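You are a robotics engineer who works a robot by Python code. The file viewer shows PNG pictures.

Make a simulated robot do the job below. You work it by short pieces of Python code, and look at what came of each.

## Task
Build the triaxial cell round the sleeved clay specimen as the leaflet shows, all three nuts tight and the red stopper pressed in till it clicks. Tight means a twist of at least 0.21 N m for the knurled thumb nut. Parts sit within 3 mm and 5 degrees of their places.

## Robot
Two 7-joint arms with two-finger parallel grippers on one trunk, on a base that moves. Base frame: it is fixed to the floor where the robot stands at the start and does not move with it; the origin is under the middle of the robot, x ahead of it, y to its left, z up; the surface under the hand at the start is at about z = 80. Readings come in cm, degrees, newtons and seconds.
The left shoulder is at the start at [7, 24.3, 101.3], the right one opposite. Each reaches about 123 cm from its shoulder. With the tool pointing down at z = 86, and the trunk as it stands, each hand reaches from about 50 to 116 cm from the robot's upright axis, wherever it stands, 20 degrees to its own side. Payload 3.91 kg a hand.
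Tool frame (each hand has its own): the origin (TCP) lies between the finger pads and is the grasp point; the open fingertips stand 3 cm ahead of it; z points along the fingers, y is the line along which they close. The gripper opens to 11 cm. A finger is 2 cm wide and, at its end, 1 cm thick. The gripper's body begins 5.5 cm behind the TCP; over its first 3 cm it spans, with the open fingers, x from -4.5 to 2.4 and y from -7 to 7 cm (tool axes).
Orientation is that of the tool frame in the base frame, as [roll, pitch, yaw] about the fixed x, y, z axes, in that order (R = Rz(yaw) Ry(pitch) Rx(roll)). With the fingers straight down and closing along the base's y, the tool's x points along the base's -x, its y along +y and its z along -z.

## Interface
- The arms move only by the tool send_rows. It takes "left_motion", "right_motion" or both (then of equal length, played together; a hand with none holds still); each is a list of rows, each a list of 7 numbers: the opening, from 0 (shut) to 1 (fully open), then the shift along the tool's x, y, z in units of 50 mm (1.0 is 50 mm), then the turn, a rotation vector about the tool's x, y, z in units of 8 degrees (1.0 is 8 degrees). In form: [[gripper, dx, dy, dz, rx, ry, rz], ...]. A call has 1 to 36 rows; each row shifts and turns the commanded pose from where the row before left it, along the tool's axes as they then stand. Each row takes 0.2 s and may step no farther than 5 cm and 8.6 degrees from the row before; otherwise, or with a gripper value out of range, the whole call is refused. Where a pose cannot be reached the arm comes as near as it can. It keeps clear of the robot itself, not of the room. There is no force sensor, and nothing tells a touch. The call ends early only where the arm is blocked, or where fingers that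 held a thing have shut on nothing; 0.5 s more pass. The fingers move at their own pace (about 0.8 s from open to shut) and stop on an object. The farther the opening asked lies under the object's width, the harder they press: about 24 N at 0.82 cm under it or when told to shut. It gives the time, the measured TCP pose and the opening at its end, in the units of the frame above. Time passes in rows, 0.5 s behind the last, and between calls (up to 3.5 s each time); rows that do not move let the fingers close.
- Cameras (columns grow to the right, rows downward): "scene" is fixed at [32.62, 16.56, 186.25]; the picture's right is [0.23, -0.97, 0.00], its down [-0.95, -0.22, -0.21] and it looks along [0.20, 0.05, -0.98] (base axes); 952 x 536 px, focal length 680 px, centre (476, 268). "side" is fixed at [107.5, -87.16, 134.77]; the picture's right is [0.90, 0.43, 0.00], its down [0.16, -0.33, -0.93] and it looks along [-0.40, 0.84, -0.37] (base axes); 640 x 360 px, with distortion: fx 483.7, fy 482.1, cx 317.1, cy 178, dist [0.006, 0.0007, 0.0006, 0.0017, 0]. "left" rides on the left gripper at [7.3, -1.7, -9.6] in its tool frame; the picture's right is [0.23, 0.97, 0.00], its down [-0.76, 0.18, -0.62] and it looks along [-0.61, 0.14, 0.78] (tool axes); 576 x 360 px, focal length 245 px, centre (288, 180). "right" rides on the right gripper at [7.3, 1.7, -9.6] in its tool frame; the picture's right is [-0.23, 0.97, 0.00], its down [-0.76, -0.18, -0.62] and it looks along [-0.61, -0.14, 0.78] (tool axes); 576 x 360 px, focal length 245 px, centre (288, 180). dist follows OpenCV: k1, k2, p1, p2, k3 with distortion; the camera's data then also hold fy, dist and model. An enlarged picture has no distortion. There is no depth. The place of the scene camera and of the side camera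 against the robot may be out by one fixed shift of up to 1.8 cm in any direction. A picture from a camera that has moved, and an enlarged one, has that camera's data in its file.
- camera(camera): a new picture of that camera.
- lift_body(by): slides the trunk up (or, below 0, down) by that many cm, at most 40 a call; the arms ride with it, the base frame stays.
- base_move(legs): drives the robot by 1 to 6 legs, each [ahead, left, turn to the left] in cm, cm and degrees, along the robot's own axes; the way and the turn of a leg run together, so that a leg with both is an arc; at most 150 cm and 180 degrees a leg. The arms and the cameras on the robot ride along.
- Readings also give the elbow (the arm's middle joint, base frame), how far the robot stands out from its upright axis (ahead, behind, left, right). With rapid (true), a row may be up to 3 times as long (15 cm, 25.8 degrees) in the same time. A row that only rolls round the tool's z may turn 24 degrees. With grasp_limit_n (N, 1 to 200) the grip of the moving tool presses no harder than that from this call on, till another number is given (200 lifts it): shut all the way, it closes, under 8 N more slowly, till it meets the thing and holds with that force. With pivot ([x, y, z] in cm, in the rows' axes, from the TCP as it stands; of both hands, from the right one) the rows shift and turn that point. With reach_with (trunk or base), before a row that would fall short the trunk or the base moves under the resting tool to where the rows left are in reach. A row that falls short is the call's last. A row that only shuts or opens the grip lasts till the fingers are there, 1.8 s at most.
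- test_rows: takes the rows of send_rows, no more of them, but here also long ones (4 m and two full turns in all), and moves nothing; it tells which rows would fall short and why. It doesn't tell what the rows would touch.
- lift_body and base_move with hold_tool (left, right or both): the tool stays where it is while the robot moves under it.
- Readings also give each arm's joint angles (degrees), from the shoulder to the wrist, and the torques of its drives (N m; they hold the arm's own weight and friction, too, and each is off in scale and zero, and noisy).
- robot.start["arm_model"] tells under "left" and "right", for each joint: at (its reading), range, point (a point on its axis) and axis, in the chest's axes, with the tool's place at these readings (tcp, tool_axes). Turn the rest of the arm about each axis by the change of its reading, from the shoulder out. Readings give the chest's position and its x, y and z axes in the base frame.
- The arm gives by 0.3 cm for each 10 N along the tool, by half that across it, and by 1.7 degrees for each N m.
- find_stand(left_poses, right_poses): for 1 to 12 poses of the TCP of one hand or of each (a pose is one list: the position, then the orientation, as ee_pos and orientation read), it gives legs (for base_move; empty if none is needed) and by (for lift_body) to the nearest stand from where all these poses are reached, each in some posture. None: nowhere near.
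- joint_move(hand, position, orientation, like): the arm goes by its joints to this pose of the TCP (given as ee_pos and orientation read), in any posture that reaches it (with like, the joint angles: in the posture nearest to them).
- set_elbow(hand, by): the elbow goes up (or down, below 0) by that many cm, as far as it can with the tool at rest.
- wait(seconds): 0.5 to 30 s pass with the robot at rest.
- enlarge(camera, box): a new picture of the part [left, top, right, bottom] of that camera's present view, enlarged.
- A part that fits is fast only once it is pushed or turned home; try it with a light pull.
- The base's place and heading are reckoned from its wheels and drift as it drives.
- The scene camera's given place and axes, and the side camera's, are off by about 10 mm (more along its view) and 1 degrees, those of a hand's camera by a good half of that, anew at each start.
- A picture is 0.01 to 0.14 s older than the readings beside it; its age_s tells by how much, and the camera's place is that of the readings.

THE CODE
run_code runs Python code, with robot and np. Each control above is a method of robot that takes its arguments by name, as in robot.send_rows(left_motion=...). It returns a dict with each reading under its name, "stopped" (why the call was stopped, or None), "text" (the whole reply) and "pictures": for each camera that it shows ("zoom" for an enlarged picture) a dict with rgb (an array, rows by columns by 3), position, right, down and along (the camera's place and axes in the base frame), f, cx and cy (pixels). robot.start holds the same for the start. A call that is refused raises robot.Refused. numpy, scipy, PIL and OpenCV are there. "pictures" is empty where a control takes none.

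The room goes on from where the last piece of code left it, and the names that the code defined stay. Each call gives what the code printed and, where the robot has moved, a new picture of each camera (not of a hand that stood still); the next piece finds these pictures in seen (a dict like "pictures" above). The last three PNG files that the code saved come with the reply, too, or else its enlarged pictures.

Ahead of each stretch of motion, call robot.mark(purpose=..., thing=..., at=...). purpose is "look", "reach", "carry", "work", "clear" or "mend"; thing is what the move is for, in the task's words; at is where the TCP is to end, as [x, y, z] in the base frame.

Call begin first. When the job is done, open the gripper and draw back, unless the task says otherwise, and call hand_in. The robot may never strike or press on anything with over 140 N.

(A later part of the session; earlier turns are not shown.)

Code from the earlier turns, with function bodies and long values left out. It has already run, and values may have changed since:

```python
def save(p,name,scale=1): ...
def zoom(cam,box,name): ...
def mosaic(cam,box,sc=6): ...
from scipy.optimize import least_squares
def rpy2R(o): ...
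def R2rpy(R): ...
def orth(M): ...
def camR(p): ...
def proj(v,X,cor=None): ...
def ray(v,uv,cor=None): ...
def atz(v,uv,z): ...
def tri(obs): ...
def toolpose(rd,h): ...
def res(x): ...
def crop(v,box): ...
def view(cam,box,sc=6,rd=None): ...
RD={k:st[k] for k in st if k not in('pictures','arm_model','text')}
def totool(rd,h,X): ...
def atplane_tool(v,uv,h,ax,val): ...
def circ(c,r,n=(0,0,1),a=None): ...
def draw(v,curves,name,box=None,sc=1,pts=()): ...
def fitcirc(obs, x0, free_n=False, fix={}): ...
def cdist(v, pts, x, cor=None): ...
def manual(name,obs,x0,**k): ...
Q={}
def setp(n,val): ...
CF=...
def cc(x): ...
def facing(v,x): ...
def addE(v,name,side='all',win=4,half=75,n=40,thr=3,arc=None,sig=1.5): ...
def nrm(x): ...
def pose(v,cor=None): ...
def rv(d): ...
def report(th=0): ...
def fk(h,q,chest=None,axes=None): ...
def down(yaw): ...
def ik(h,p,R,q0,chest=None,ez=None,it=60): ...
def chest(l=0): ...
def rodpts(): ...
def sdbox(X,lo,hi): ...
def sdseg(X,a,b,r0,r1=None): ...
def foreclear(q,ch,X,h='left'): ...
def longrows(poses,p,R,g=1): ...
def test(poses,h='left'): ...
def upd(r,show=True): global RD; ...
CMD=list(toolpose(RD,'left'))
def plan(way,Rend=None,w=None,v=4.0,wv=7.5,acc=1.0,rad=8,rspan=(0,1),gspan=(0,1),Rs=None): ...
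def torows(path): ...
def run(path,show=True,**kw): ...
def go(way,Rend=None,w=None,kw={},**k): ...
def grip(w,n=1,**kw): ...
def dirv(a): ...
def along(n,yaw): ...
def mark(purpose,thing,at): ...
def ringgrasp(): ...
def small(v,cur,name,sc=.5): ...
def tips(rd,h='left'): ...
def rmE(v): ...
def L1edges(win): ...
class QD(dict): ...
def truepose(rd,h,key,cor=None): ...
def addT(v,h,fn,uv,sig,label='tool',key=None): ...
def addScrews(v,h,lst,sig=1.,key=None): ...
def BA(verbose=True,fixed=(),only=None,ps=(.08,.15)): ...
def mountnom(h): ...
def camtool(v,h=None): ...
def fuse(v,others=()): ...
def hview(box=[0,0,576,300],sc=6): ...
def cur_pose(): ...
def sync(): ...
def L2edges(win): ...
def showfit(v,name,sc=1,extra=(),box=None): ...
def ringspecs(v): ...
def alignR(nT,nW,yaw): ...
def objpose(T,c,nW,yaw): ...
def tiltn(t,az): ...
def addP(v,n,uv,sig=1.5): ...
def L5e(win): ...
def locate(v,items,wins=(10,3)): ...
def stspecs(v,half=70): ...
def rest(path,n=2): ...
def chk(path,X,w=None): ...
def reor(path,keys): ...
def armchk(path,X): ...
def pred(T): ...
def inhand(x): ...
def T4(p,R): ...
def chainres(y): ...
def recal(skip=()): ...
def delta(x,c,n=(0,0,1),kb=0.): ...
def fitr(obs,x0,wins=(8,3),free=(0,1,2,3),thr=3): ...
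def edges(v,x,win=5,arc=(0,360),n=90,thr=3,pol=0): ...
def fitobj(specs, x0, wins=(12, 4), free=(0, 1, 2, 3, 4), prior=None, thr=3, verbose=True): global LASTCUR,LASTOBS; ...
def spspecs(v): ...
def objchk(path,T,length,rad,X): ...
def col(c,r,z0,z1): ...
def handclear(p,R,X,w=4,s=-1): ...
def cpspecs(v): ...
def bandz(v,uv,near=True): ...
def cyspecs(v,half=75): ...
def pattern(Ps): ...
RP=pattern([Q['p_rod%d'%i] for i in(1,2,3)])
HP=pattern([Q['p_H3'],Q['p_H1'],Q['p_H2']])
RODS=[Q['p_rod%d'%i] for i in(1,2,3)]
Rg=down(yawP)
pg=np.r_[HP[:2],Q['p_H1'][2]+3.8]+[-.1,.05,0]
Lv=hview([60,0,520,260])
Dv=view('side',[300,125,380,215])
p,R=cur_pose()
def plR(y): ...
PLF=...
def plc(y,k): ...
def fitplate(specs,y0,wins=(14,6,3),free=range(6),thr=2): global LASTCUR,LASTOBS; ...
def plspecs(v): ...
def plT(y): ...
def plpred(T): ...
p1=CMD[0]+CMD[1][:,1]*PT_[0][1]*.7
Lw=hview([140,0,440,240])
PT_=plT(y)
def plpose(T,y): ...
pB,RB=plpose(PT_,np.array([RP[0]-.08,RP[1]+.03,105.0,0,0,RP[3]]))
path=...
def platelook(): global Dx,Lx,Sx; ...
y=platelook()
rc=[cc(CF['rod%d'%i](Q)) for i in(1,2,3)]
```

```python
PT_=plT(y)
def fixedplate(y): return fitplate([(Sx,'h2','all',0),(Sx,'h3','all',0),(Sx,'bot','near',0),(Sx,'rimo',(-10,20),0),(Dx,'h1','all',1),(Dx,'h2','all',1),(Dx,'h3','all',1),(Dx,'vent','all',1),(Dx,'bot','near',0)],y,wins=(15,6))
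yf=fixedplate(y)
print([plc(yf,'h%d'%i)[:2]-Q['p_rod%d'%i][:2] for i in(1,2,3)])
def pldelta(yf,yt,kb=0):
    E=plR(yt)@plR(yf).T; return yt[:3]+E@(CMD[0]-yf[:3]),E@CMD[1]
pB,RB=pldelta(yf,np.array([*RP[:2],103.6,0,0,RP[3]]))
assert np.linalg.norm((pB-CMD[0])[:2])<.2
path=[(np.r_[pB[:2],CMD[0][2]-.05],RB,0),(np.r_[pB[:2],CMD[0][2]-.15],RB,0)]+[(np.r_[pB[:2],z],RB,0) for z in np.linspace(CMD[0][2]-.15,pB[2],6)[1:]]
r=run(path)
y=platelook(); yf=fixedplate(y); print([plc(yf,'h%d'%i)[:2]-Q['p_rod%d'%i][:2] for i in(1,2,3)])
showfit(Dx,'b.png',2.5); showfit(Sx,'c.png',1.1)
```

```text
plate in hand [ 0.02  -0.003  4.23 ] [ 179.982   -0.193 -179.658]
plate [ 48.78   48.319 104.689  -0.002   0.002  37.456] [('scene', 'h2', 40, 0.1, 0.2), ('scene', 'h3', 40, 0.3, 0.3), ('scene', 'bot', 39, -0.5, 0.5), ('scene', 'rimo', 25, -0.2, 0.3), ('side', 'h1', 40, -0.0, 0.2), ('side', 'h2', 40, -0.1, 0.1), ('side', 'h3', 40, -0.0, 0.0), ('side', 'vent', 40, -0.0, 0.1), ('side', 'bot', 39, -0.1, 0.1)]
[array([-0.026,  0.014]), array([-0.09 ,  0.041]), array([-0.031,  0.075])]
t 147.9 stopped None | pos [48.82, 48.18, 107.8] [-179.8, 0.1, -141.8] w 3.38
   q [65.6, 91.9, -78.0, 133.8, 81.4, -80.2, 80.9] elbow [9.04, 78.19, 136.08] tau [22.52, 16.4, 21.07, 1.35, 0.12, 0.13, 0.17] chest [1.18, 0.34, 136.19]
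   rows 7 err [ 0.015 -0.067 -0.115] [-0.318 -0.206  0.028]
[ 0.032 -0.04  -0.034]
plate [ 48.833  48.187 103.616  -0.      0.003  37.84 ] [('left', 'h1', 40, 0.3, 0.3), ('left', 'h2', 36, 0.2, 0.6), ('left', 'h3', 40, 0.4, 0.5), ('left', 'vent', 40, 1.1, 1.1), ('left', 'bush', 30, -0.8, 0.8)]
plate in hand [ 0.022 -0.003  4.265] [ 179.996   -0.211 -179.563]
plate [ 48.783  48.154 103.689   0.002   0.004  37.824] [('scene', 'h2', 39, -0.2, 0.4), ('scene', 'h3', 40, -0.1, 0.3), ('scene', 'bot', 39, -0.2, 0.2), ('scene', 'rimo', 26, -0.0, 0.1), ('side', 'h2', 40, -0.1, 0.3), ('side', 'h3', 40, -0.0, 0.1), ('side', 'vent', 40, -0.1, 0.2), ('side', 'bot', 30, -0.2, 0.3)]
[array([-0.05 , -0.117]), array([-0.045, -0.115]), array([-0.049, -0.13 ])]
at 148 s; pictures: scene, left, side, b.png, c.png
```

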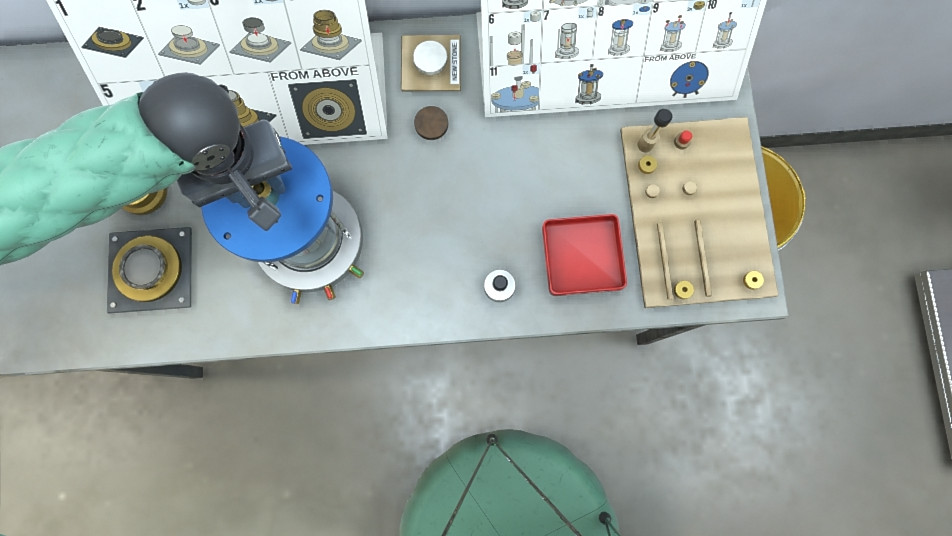

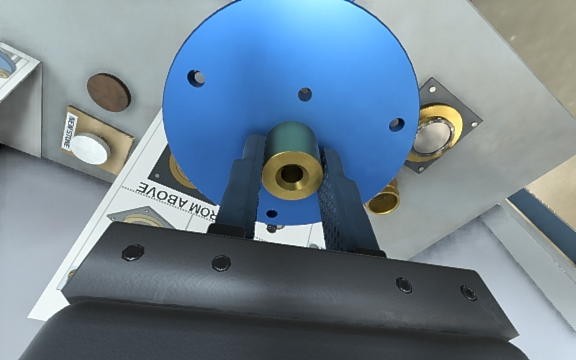

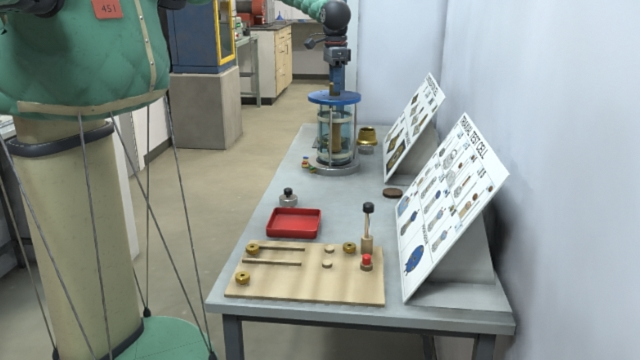

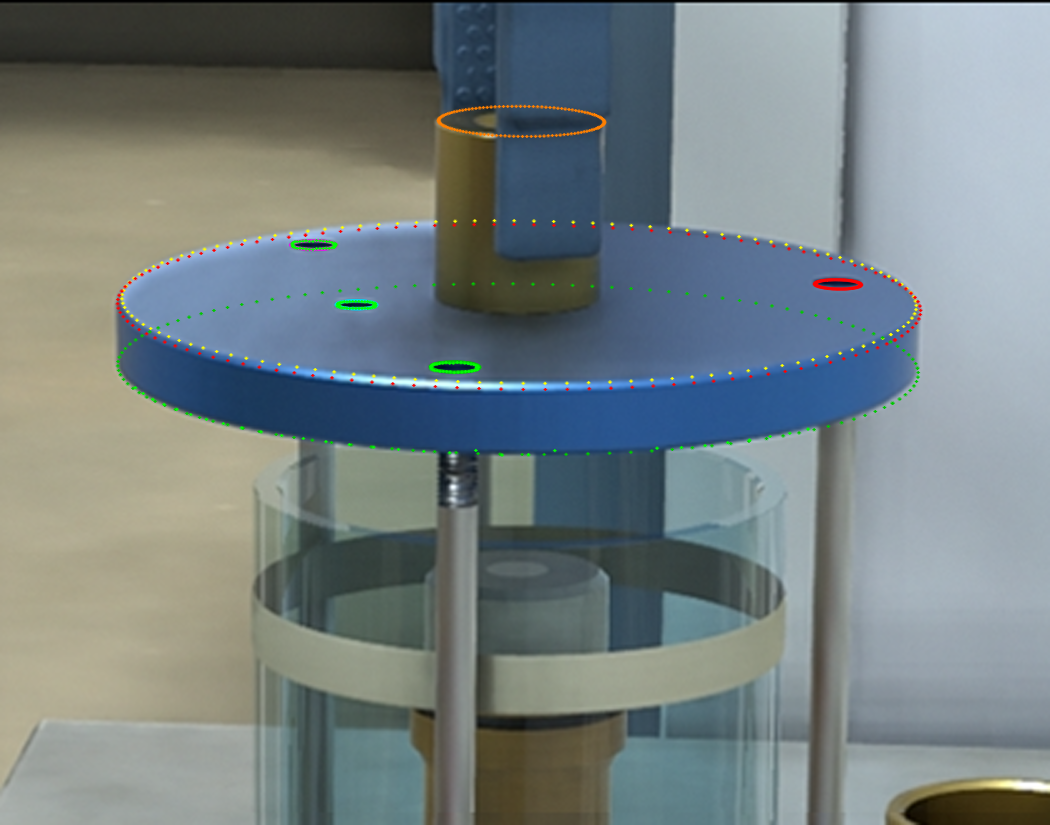

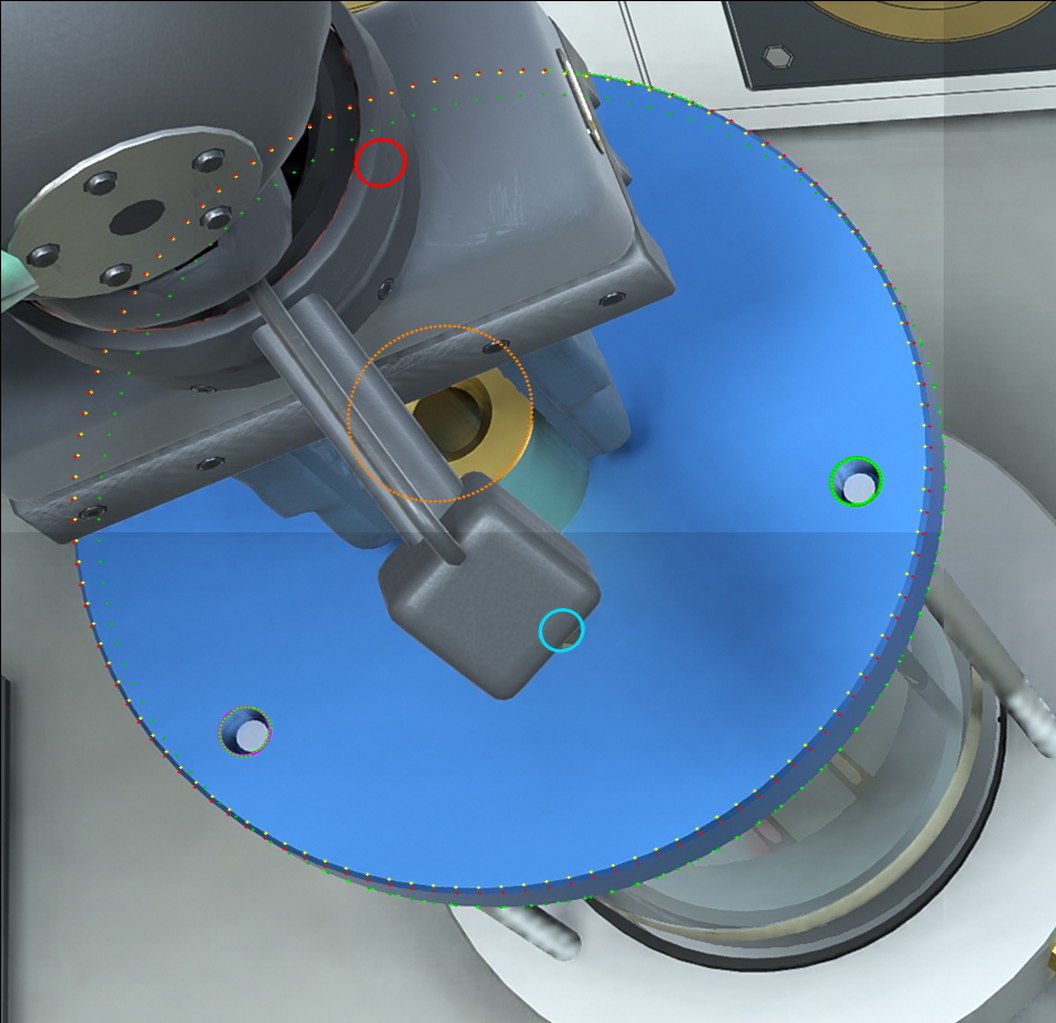

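```python
PT_=plT(y)
pB=CMD[0]+[.03,.07,101.2-.2-103.66]
r=run(plan([np.r_[pB[:2],CMD[0][2]-.3],pB],None,v=.4,acc=.15,rad=.15))
y=platelook(); yf=fitplate([(Sx,'rimo',(-10,20),0),(Sx,'rim','near',0),(Sx,'bot','near',0),(Sx,'rimo',(130,160),0),(Dx,'vent','all',1),(Dx,'bot','near',0),(Dx,'rimo',(150,200),0),(Dx,'rimo',(20,60),0)],y,wins=(15,6))
showfit(Dx,'b.png',2.5); showfit(Sx,'c.png',1.1)
```

```text
plate in hand [ 0.022 -0.003  4.265] [ 179.996   -0.211 -179.563]
t 150.0 stopped None | pos [48.68, 48.29, 105.51] [-179.9, 0.3, -141.8] w 3.38
   q [63.6, 91.3, -79.2, 133.0, 79.0, -78.1, 81.2] elbow [9.46, 78.63, 136.01] tau [20.65, 16.19, 20.22, 0.95, -0.15, 0.43, 0.2] chest [1.0, 0.43, 136.23]
   rows 10 err [-0.155 -0.027  0.255] [-0.116 -0.301  0.028]
[-0.045 -0.025  0.263]
plate [ 48.789  48.284 101.199  -0.002   0.001  37.716] [('left', 'h1', 29, 0.3, 0.5), ('left', 'h2', 35, 0.5, 0.7), ('left', 'h3', 32, 0.4, 0.4), ('left', 'vent', 40, 1.1, 1.1), ('left', 'bush', 33, -0.0, 0.5)]
plate in hand [ 0.025 -0.     4.318] [ 179.939   -0.181 -179.482]
plate [ 48.771  48.195 101.265   0.003  -0.002  40.088] [('scene', 'rimo', 25, -0.3, 0.5), ('scene', 'rim', 40, 0.2, 0.2), ('scene', 'bot', 39, -0.5, 0.5), ('scene', 'rimo', 40, -0.3, 0.3), ('side', 'vent', 40, -0.1, 0.2), ('side', 'bot', 40, -0.1, 0.3), ('side', 'rimo', 40, 0.2, 0.5), ('side', 'rimo', 38, -0.3, 0.5)]
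at 150 s; pictures: scene, left, side, b.png, c.png
```

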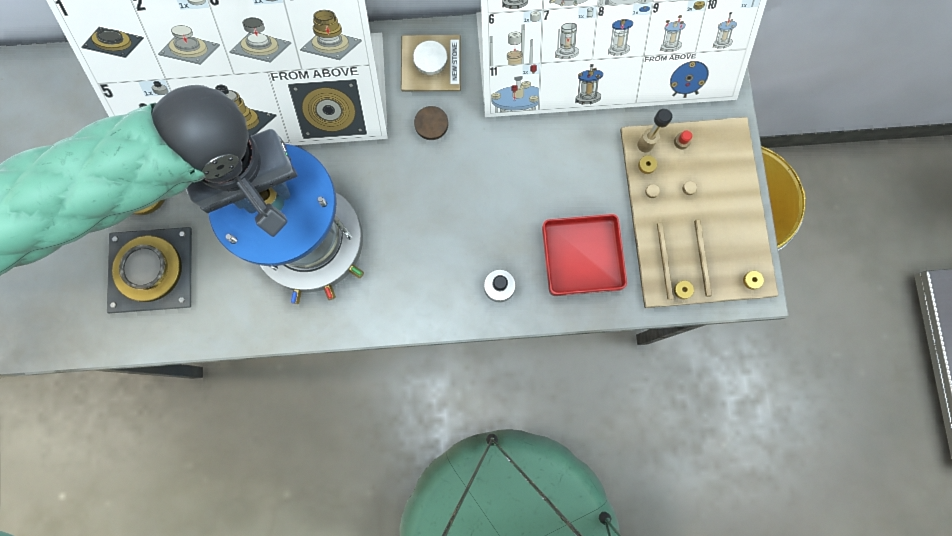

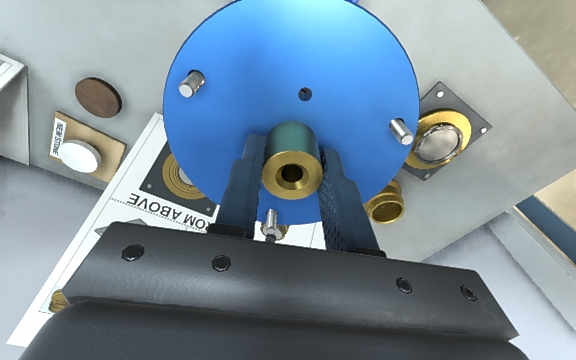

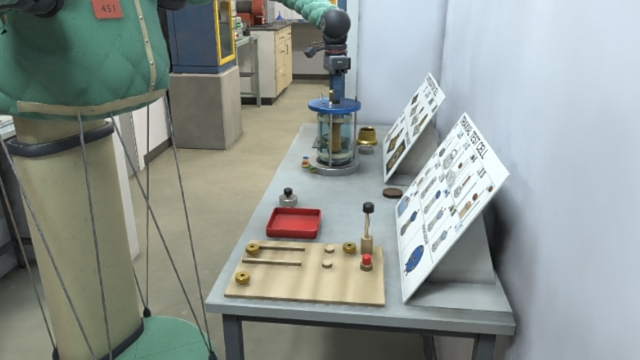

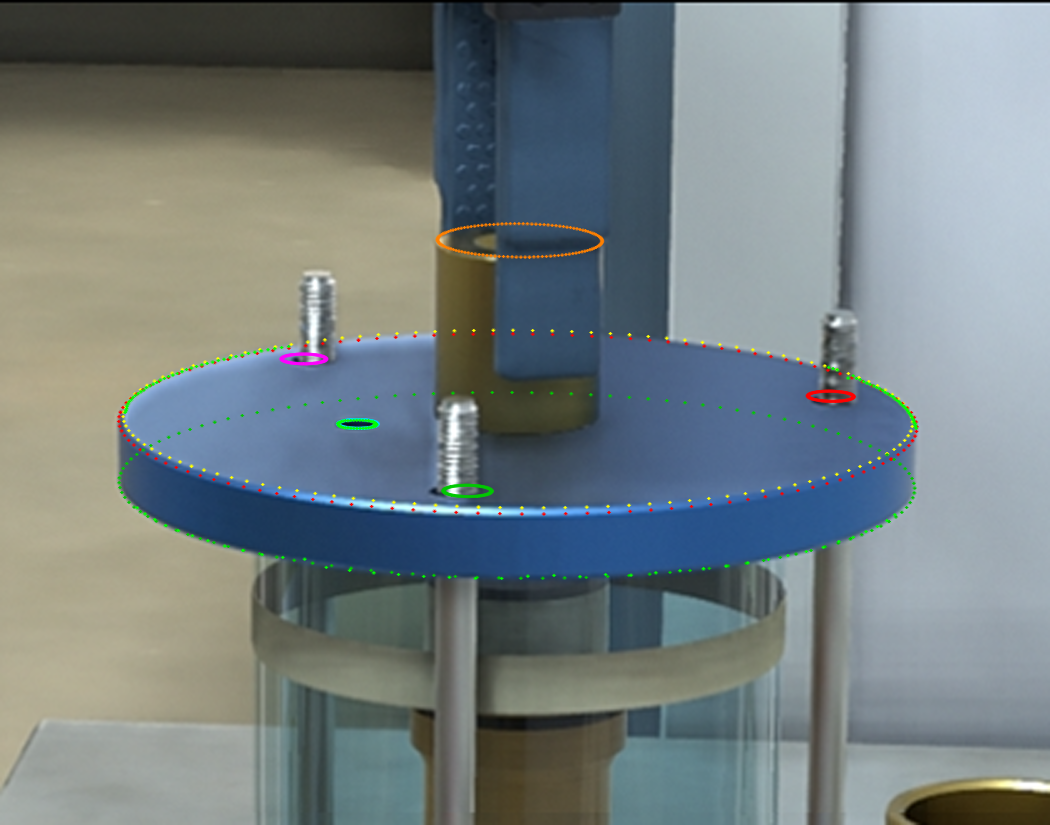

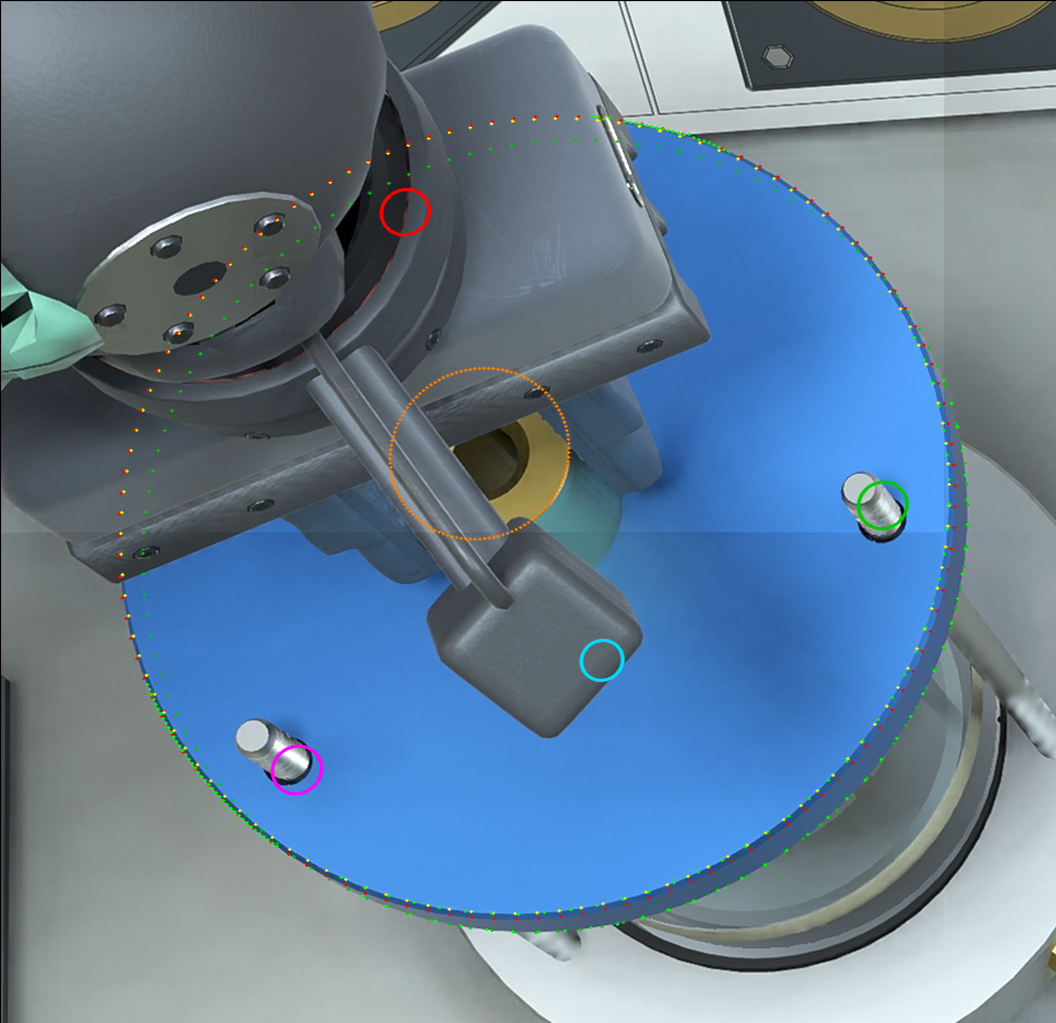

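```python
import os
print([f for f in os.listdir('.') if 'leaf' in f.lower() or f.startswith('l')], os.getcwd())
Sb=view('scene',[610,95,810,315]); Db=view('side',[215,190,395,315])
save(Sb,'sb.png',0.8); save(Db,'db.png',1)
from PIL import Image
Image.fromarray(robot.camera(camera='scene')['pictures']['scene']['rgb']).save('sc.png')
```

```text
[] /workdir/runs/start0
at 150 s; pictures: sb.png, db.png, sc.png
```

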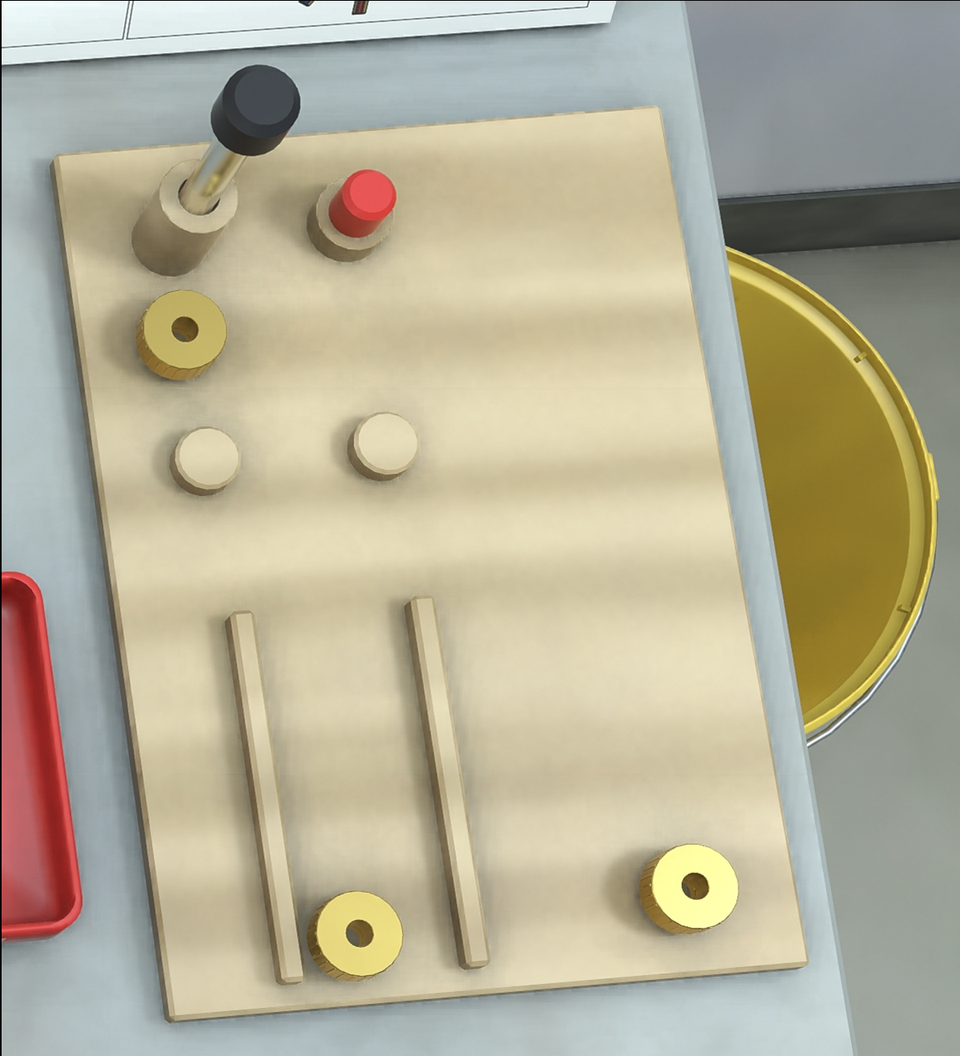

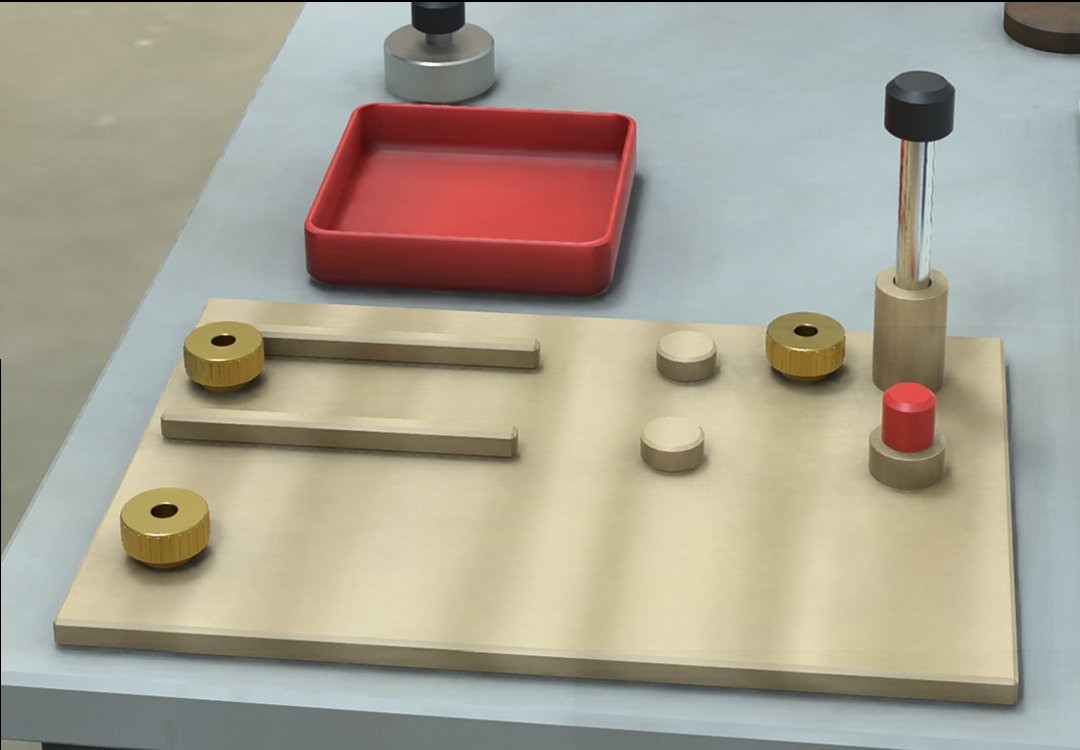

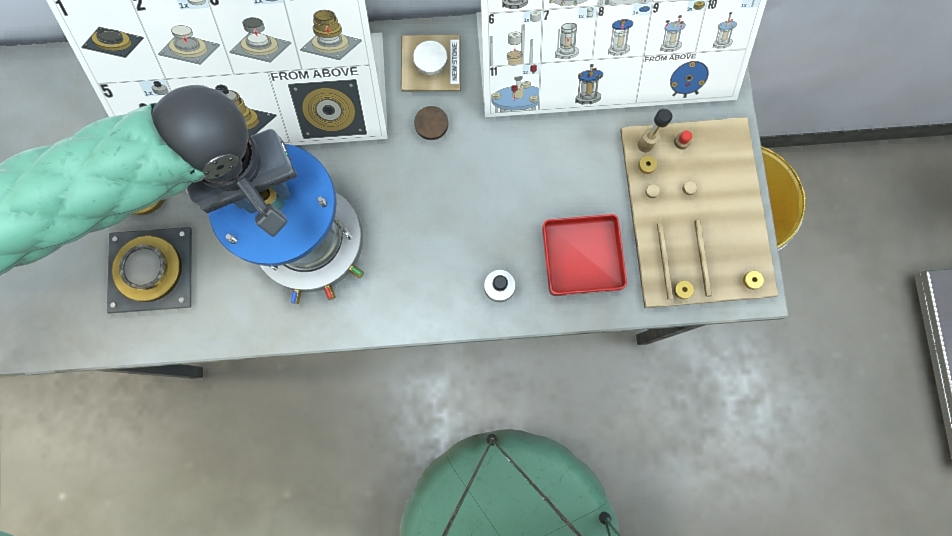

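```python
a=view('scene',[640,0,770,110]); save(a,'lf1.png',1.6)
a=view('scene',[480,50,640,120]); save(a,'lf2.png',1.4)
Dx=view('side',[300,75,370,130]); save(Dx,'dx.png',2.5)
```

```text
at 150 s; pictures: lf1.png, lf2.png, dx.png
```

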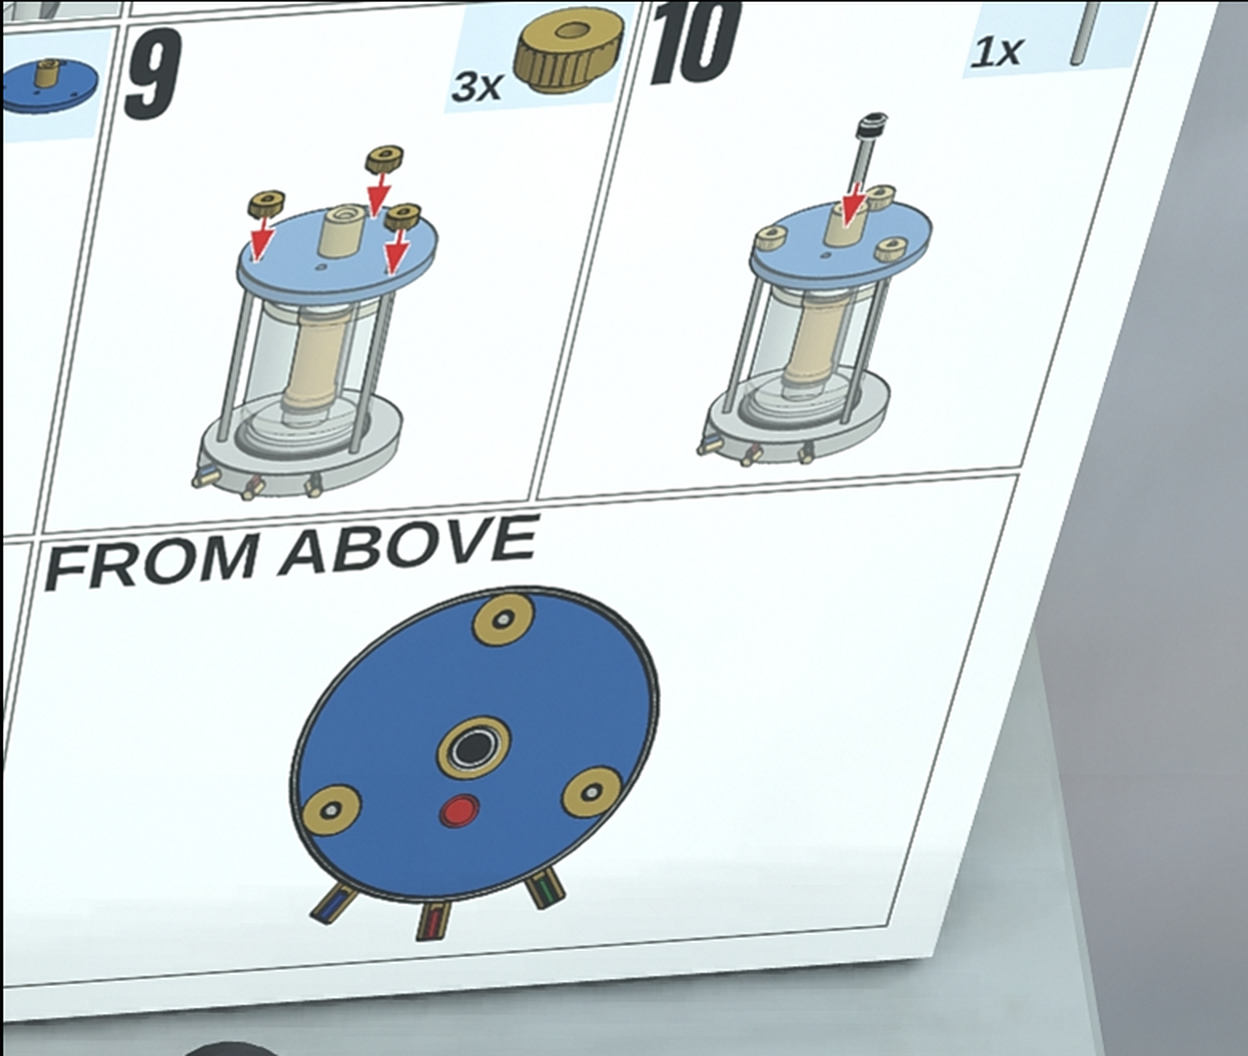

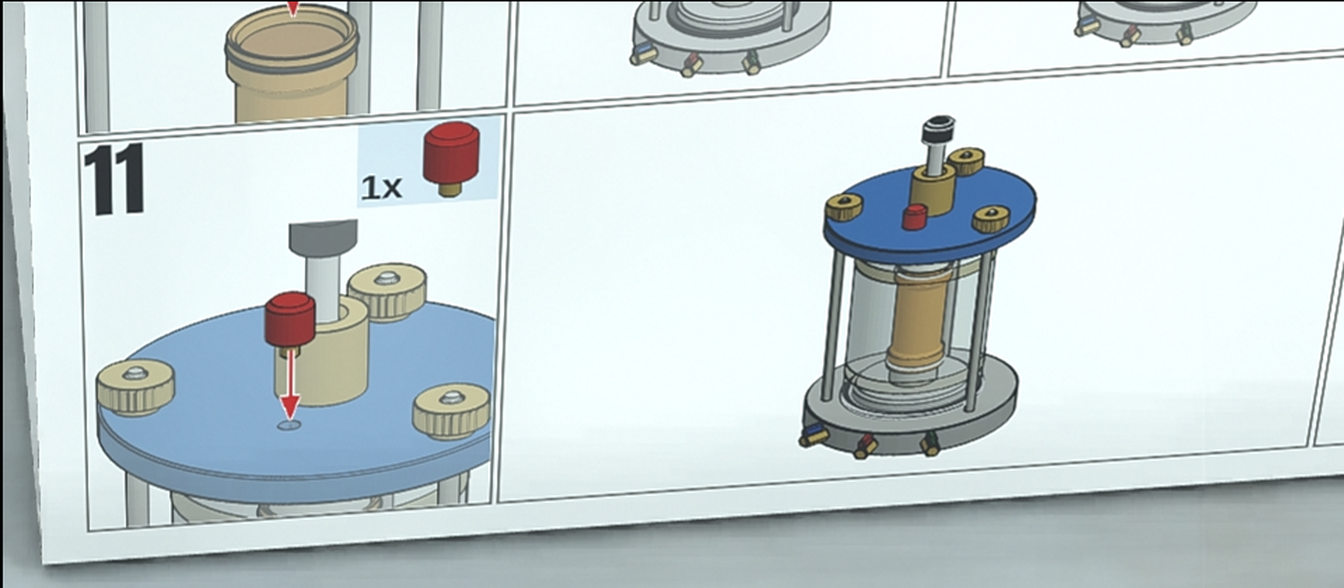

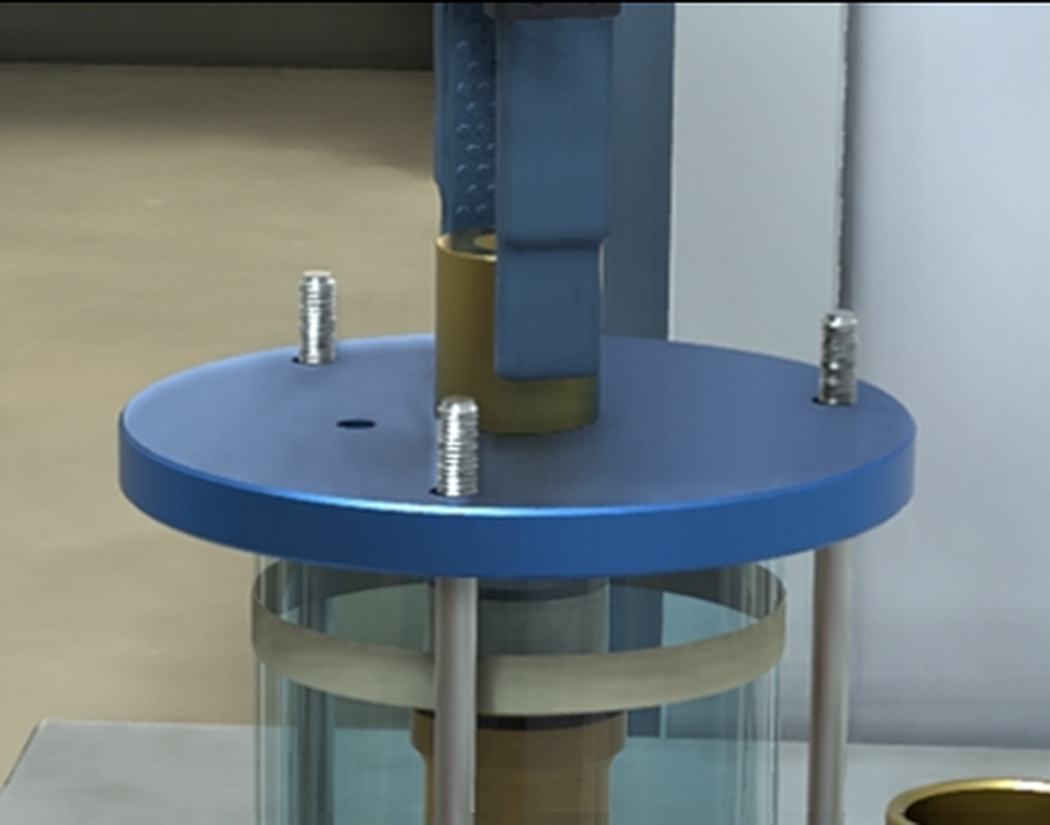

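```python
p=CMD[0]+[0,0,.25]
mark('clear','blue top plate',p)
run([(p,CMD[1],0.),(p,CMD[1],5.2/11)])
Lx=hview([140,0,440,240]); Dx=view('side',[300,75,370,130]); Sx=view('scene',[190,125,350,280])
y=fitplate(plspecs(Lx),y,wins=(20,8,3)); showfit(Lx,'lx.png',.6); save(Dx,'dx.png',2)
```

```text
t 150.8 stopped None | pos [48.77, 48.29, 105.65] [179.9, 0.1, -141.9] w 5.16
   q [63.6, 91.2, -79.1, 132.9, 79.2, -78.1, 81.1] elbow [9.65, 78.54, 135.82] tau [18.94, 16.13, 16.72, 0.45, 0.06, 0.09, 0.08] chest [0.96, 0.31, 136.26]
   rows 2 err [-0.065 -0.027  0.145] [-0.082 -0.021 -0.072]
plate [ 48.75   48.255 101.281   0.003   0.001  37.746] [('left', 'h1', 31, 0.3, 0.4), ('left', 'h2', 31, 0.6, 0.7), ('left', 'h3', 32, 0.6, 0.6), ('left', 'vent', 39, 1.2, 1.2), ('left', 'bush', 30, 0.0, 0.3)]
at 151 s; pictures: scene, left, side, lx.png, dx.png
```

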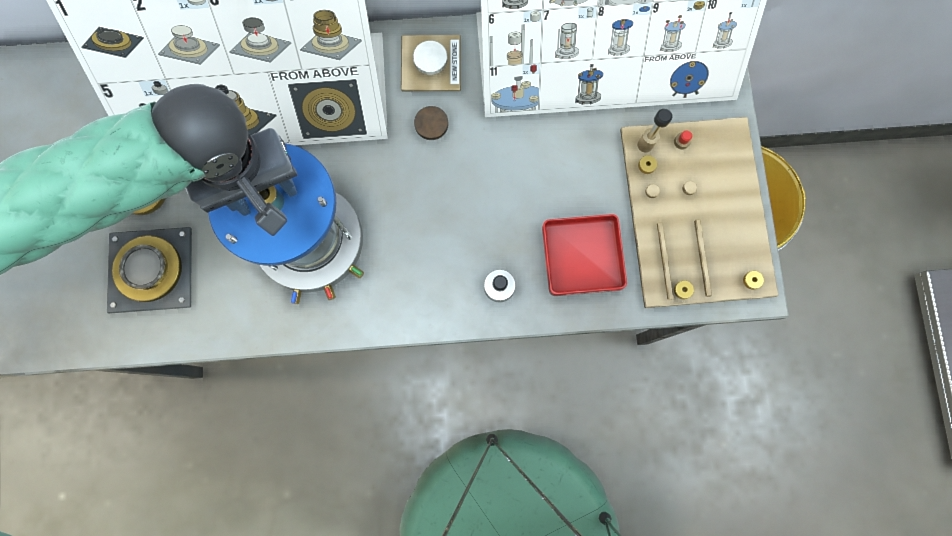

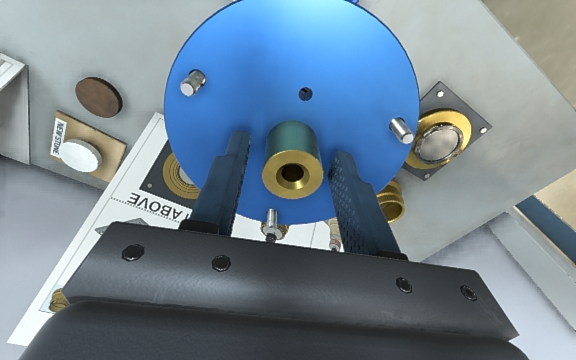

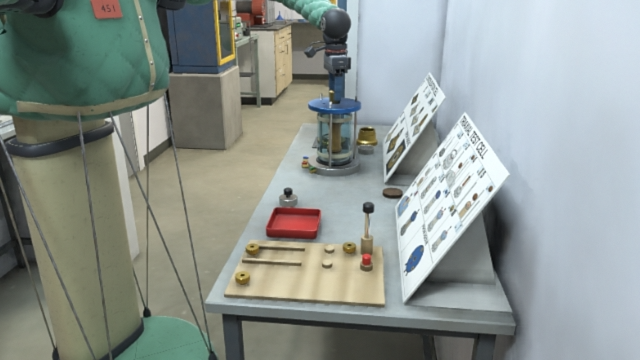

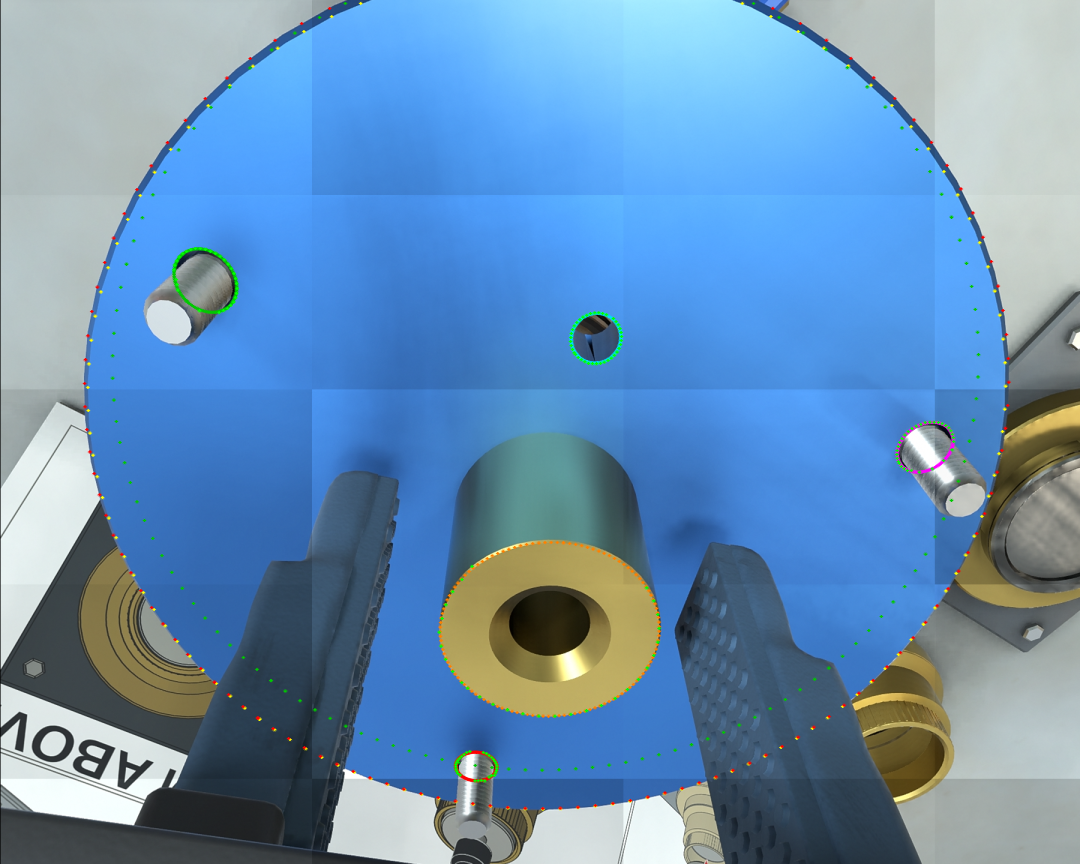

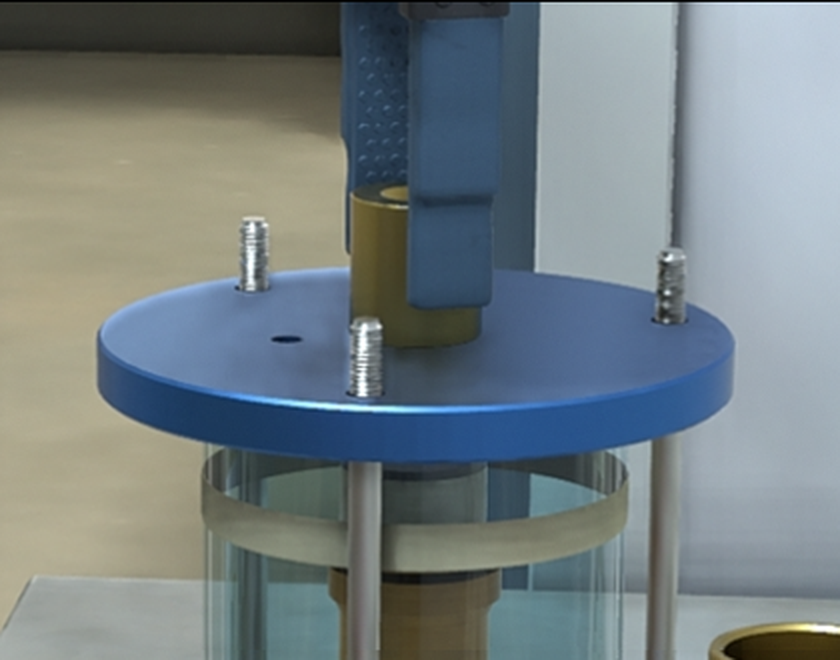

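```python
print(PLF)
for n in ['rod1','rod2','rod3','nutA','nutB','nutC']: print(n,CF[n](Q))
for n in ['rod1','rod2','rod3']:
    c=CF[n](Q)
    x=fitr([(Lx,'all')],c[:4],wins=(8,3),free=(0,1,3))
x=CF['nutC'](Q)
Dn=view('side',[230,265,255,290]); 
cur=[circ(x[:3],1.39),circ(x[:3]-[0,0,1.2],1.39),circ(x[:3]-[0,0,1.6],.85)]
draw(Dn,cur,'dn.png',sc=5); save(Dn,'dn0.png',5)
draw(Sx,[cc(CF[n](Q)) for n in('rod1','rod2','rod3')]+[cc(plc(y,k)) for k in PLF],'sx.png')
```

```text
{'h1': (array([6.8, 0. , 0. ]), 0.474), 'h2': (array([-2.874, -6.163,  0.   ]), 0.474), 'h3': (array([-2.874,  6.163,  0.   ]), 0.474), 'vent': (array([-3.4,  0. ,  0. ]), 0.402), 'rim': (array([0., 0., 0.]), 8.1), 'bush': (array([0. , 0. , 3.6]), 1.677), 'rimo': (array([ 0. ,  0. , -0.1]), 8.19), 'bot': (array([ 0.  ,  0.  , -1.38]), 8.19)}
rod1 [ 54.204  52.44  103.005   0.301   0.      0.   ]
rod2 [ 50.337  41.639 103.006   0.301   0.      0.   ]
rod3 [ 42.782  51.389 103.007   0.301   0.      0.   ]
nutA [73.862 -1.209 82.576  0.446  0.     0.   ]
nutB [ 55.279 -10.749  82.57    0.446   0.      0.   ]
nutC [ 59.485 -20.915  82.577   0.446   0.      0.   ]
[ 54.237  52.545 103.005   0.306] [(37, 0.23)]
[ 50.323  41.651 103.006   0.304] [(40, 0.22)]
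[ 42.713  51.494 103.007   0.304] [(40, 0.11)]
at 151 s; pictures: dn.png, dn0.png, sx.png
```

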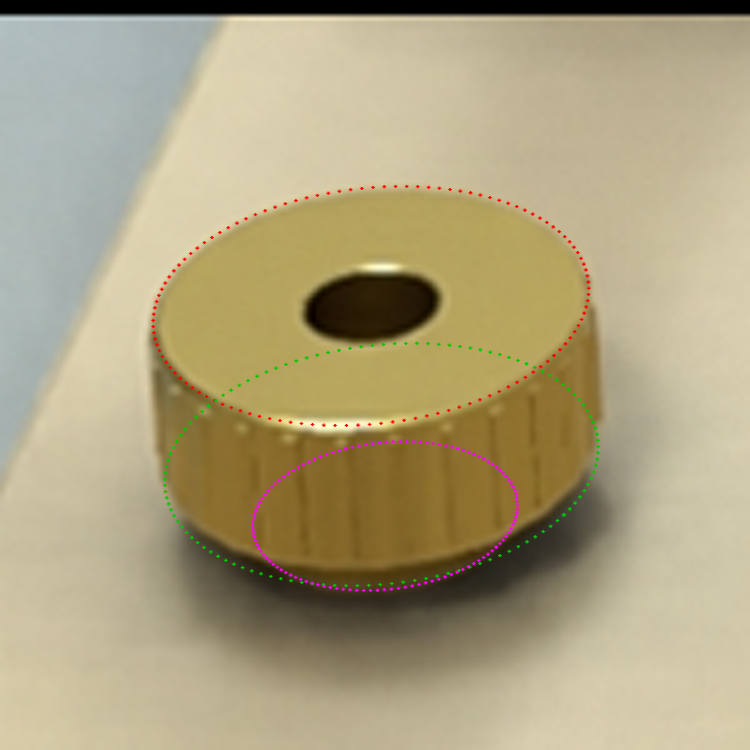

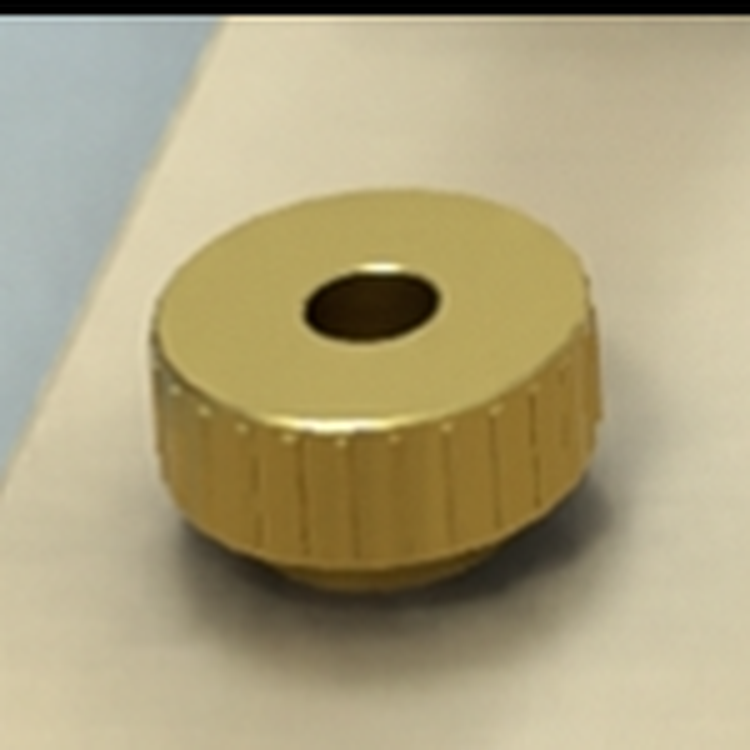

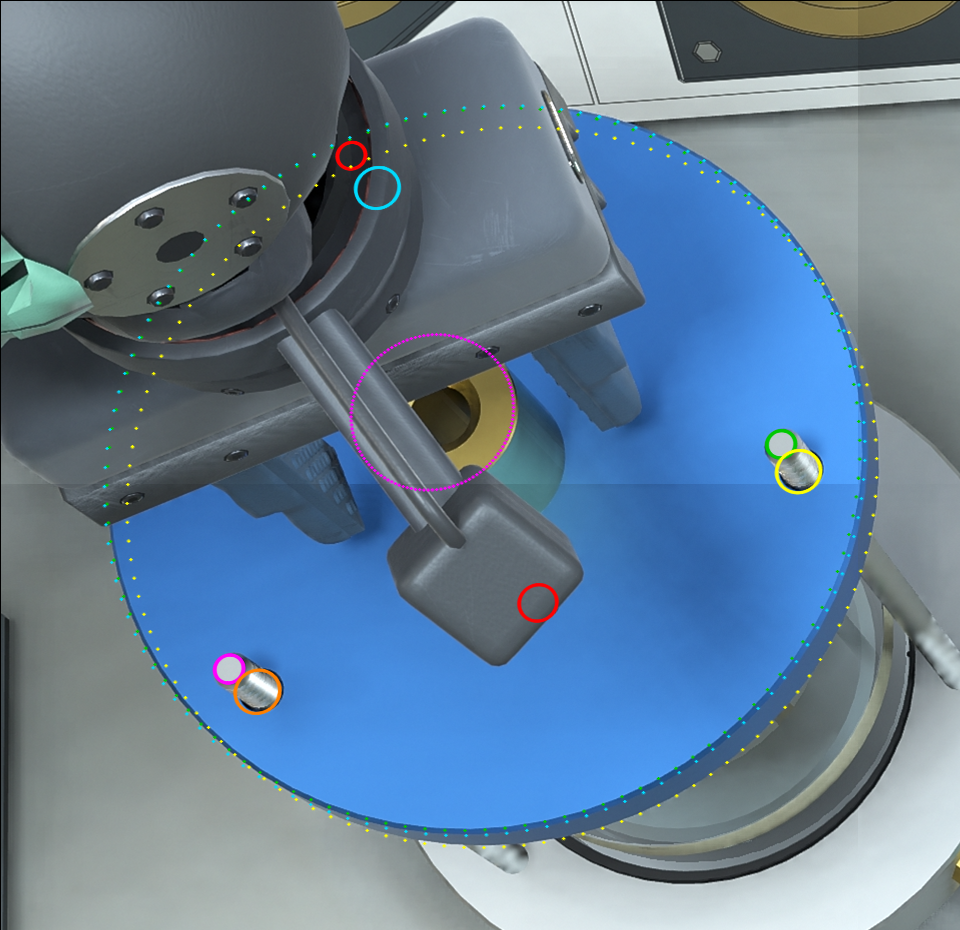

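```python
locate(Lx,[('rod1',(0,355)),('rod2',(0,355)),('rod3',(0,355))],wins=(16,4))
yW=fitplate(plspecs(Lx)+[(Lx,'rim','all',-1)],y,wins=(14,6,3))
for n in ['rod1','rod2','rod3']:
    x=fitr([(Lx,'all')],CF[n](Q)[:4],wins=(8,3),free=(0,1,3))
print(cur_pose()[0], RD['left_ee_pos'])
ys=fitplate([(Sx,'rim',(150,340),-1),(Dx,'rimo','far',0),(Dx,'bot','near',0)],yW,wins=(8,4),free=(0,1,2))
nC=CF['nutC'](Q)[:3].copy(); nB=CF['nutB'](Q)[:3].copy(); nA=CF['nutA'](Q)[:3].copy()
for yaw in(220,250,265):
    q,el,e=ik('left',nC+[0,0,1.8],down(yaw),[60,40,-79,90,79,-78,yaw-105],chest()); print(yaw,np.round(q),e)
test([(CMD[0]+[0,0,4.5],CMD[1]),(np.array([58,25,110]),down(228)),(nC+[0,0,8],down(250)),(nC+[0,0,1.8],down(250))])
```

```text
locate [ 0.062 -0.011 -0.108 -0.042 -0.003  0.044] [('rod1', 38, 0.2), ('rod2', 40, 0.2), ('rod3', 40, 0.0)]
plate [ 48.815  48.244 101.171   0.002  -0.     37.797] [('left', 'h1', 31, 0.4, 0.5), ('left', 'h2', 32, 0.7, 0.9), ('left', 'h3', 33, 0.7, 0.7), ('left', 'vent', 38, 1.2, 1.2), ('left', 'bush', 30, 0.2, 0.4), ('left', 'rim', 26, 0.1, 0.6)]
[ 54.205  52.439 103.005   0.303] [(37, 0.24)]
[ 50.337  41.638 103.006   0.301] [(40, 0.23)]
[ 42.781  51.389 103.007   0.302] [(40, 0.04)]
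[ 48.842  48.226 105.562] [ 48.781  48.238 105.67 ]
plate [ 48.801  48.217 101.277   0.002  -0.     37.797] [('scene', 'rim', 40, -0.1, 0.2), ('side', 'rimo', 30, 0.4, 0.4), ('side', 'bot', 40, 0.3, 0.3)]
220 [ 60.   8. -93.  95.  60. -86. 129.] 9.064475623202081e-06
250 [ 60.   8. -93.  95.  60. -86. 159.] 9.065351227931886e-06
265 [ 58.   8. -90.  95.  58. -88. 172.] 0.0003012793332571831
every row is in reach
at 151 s; pictures: scene, side
```

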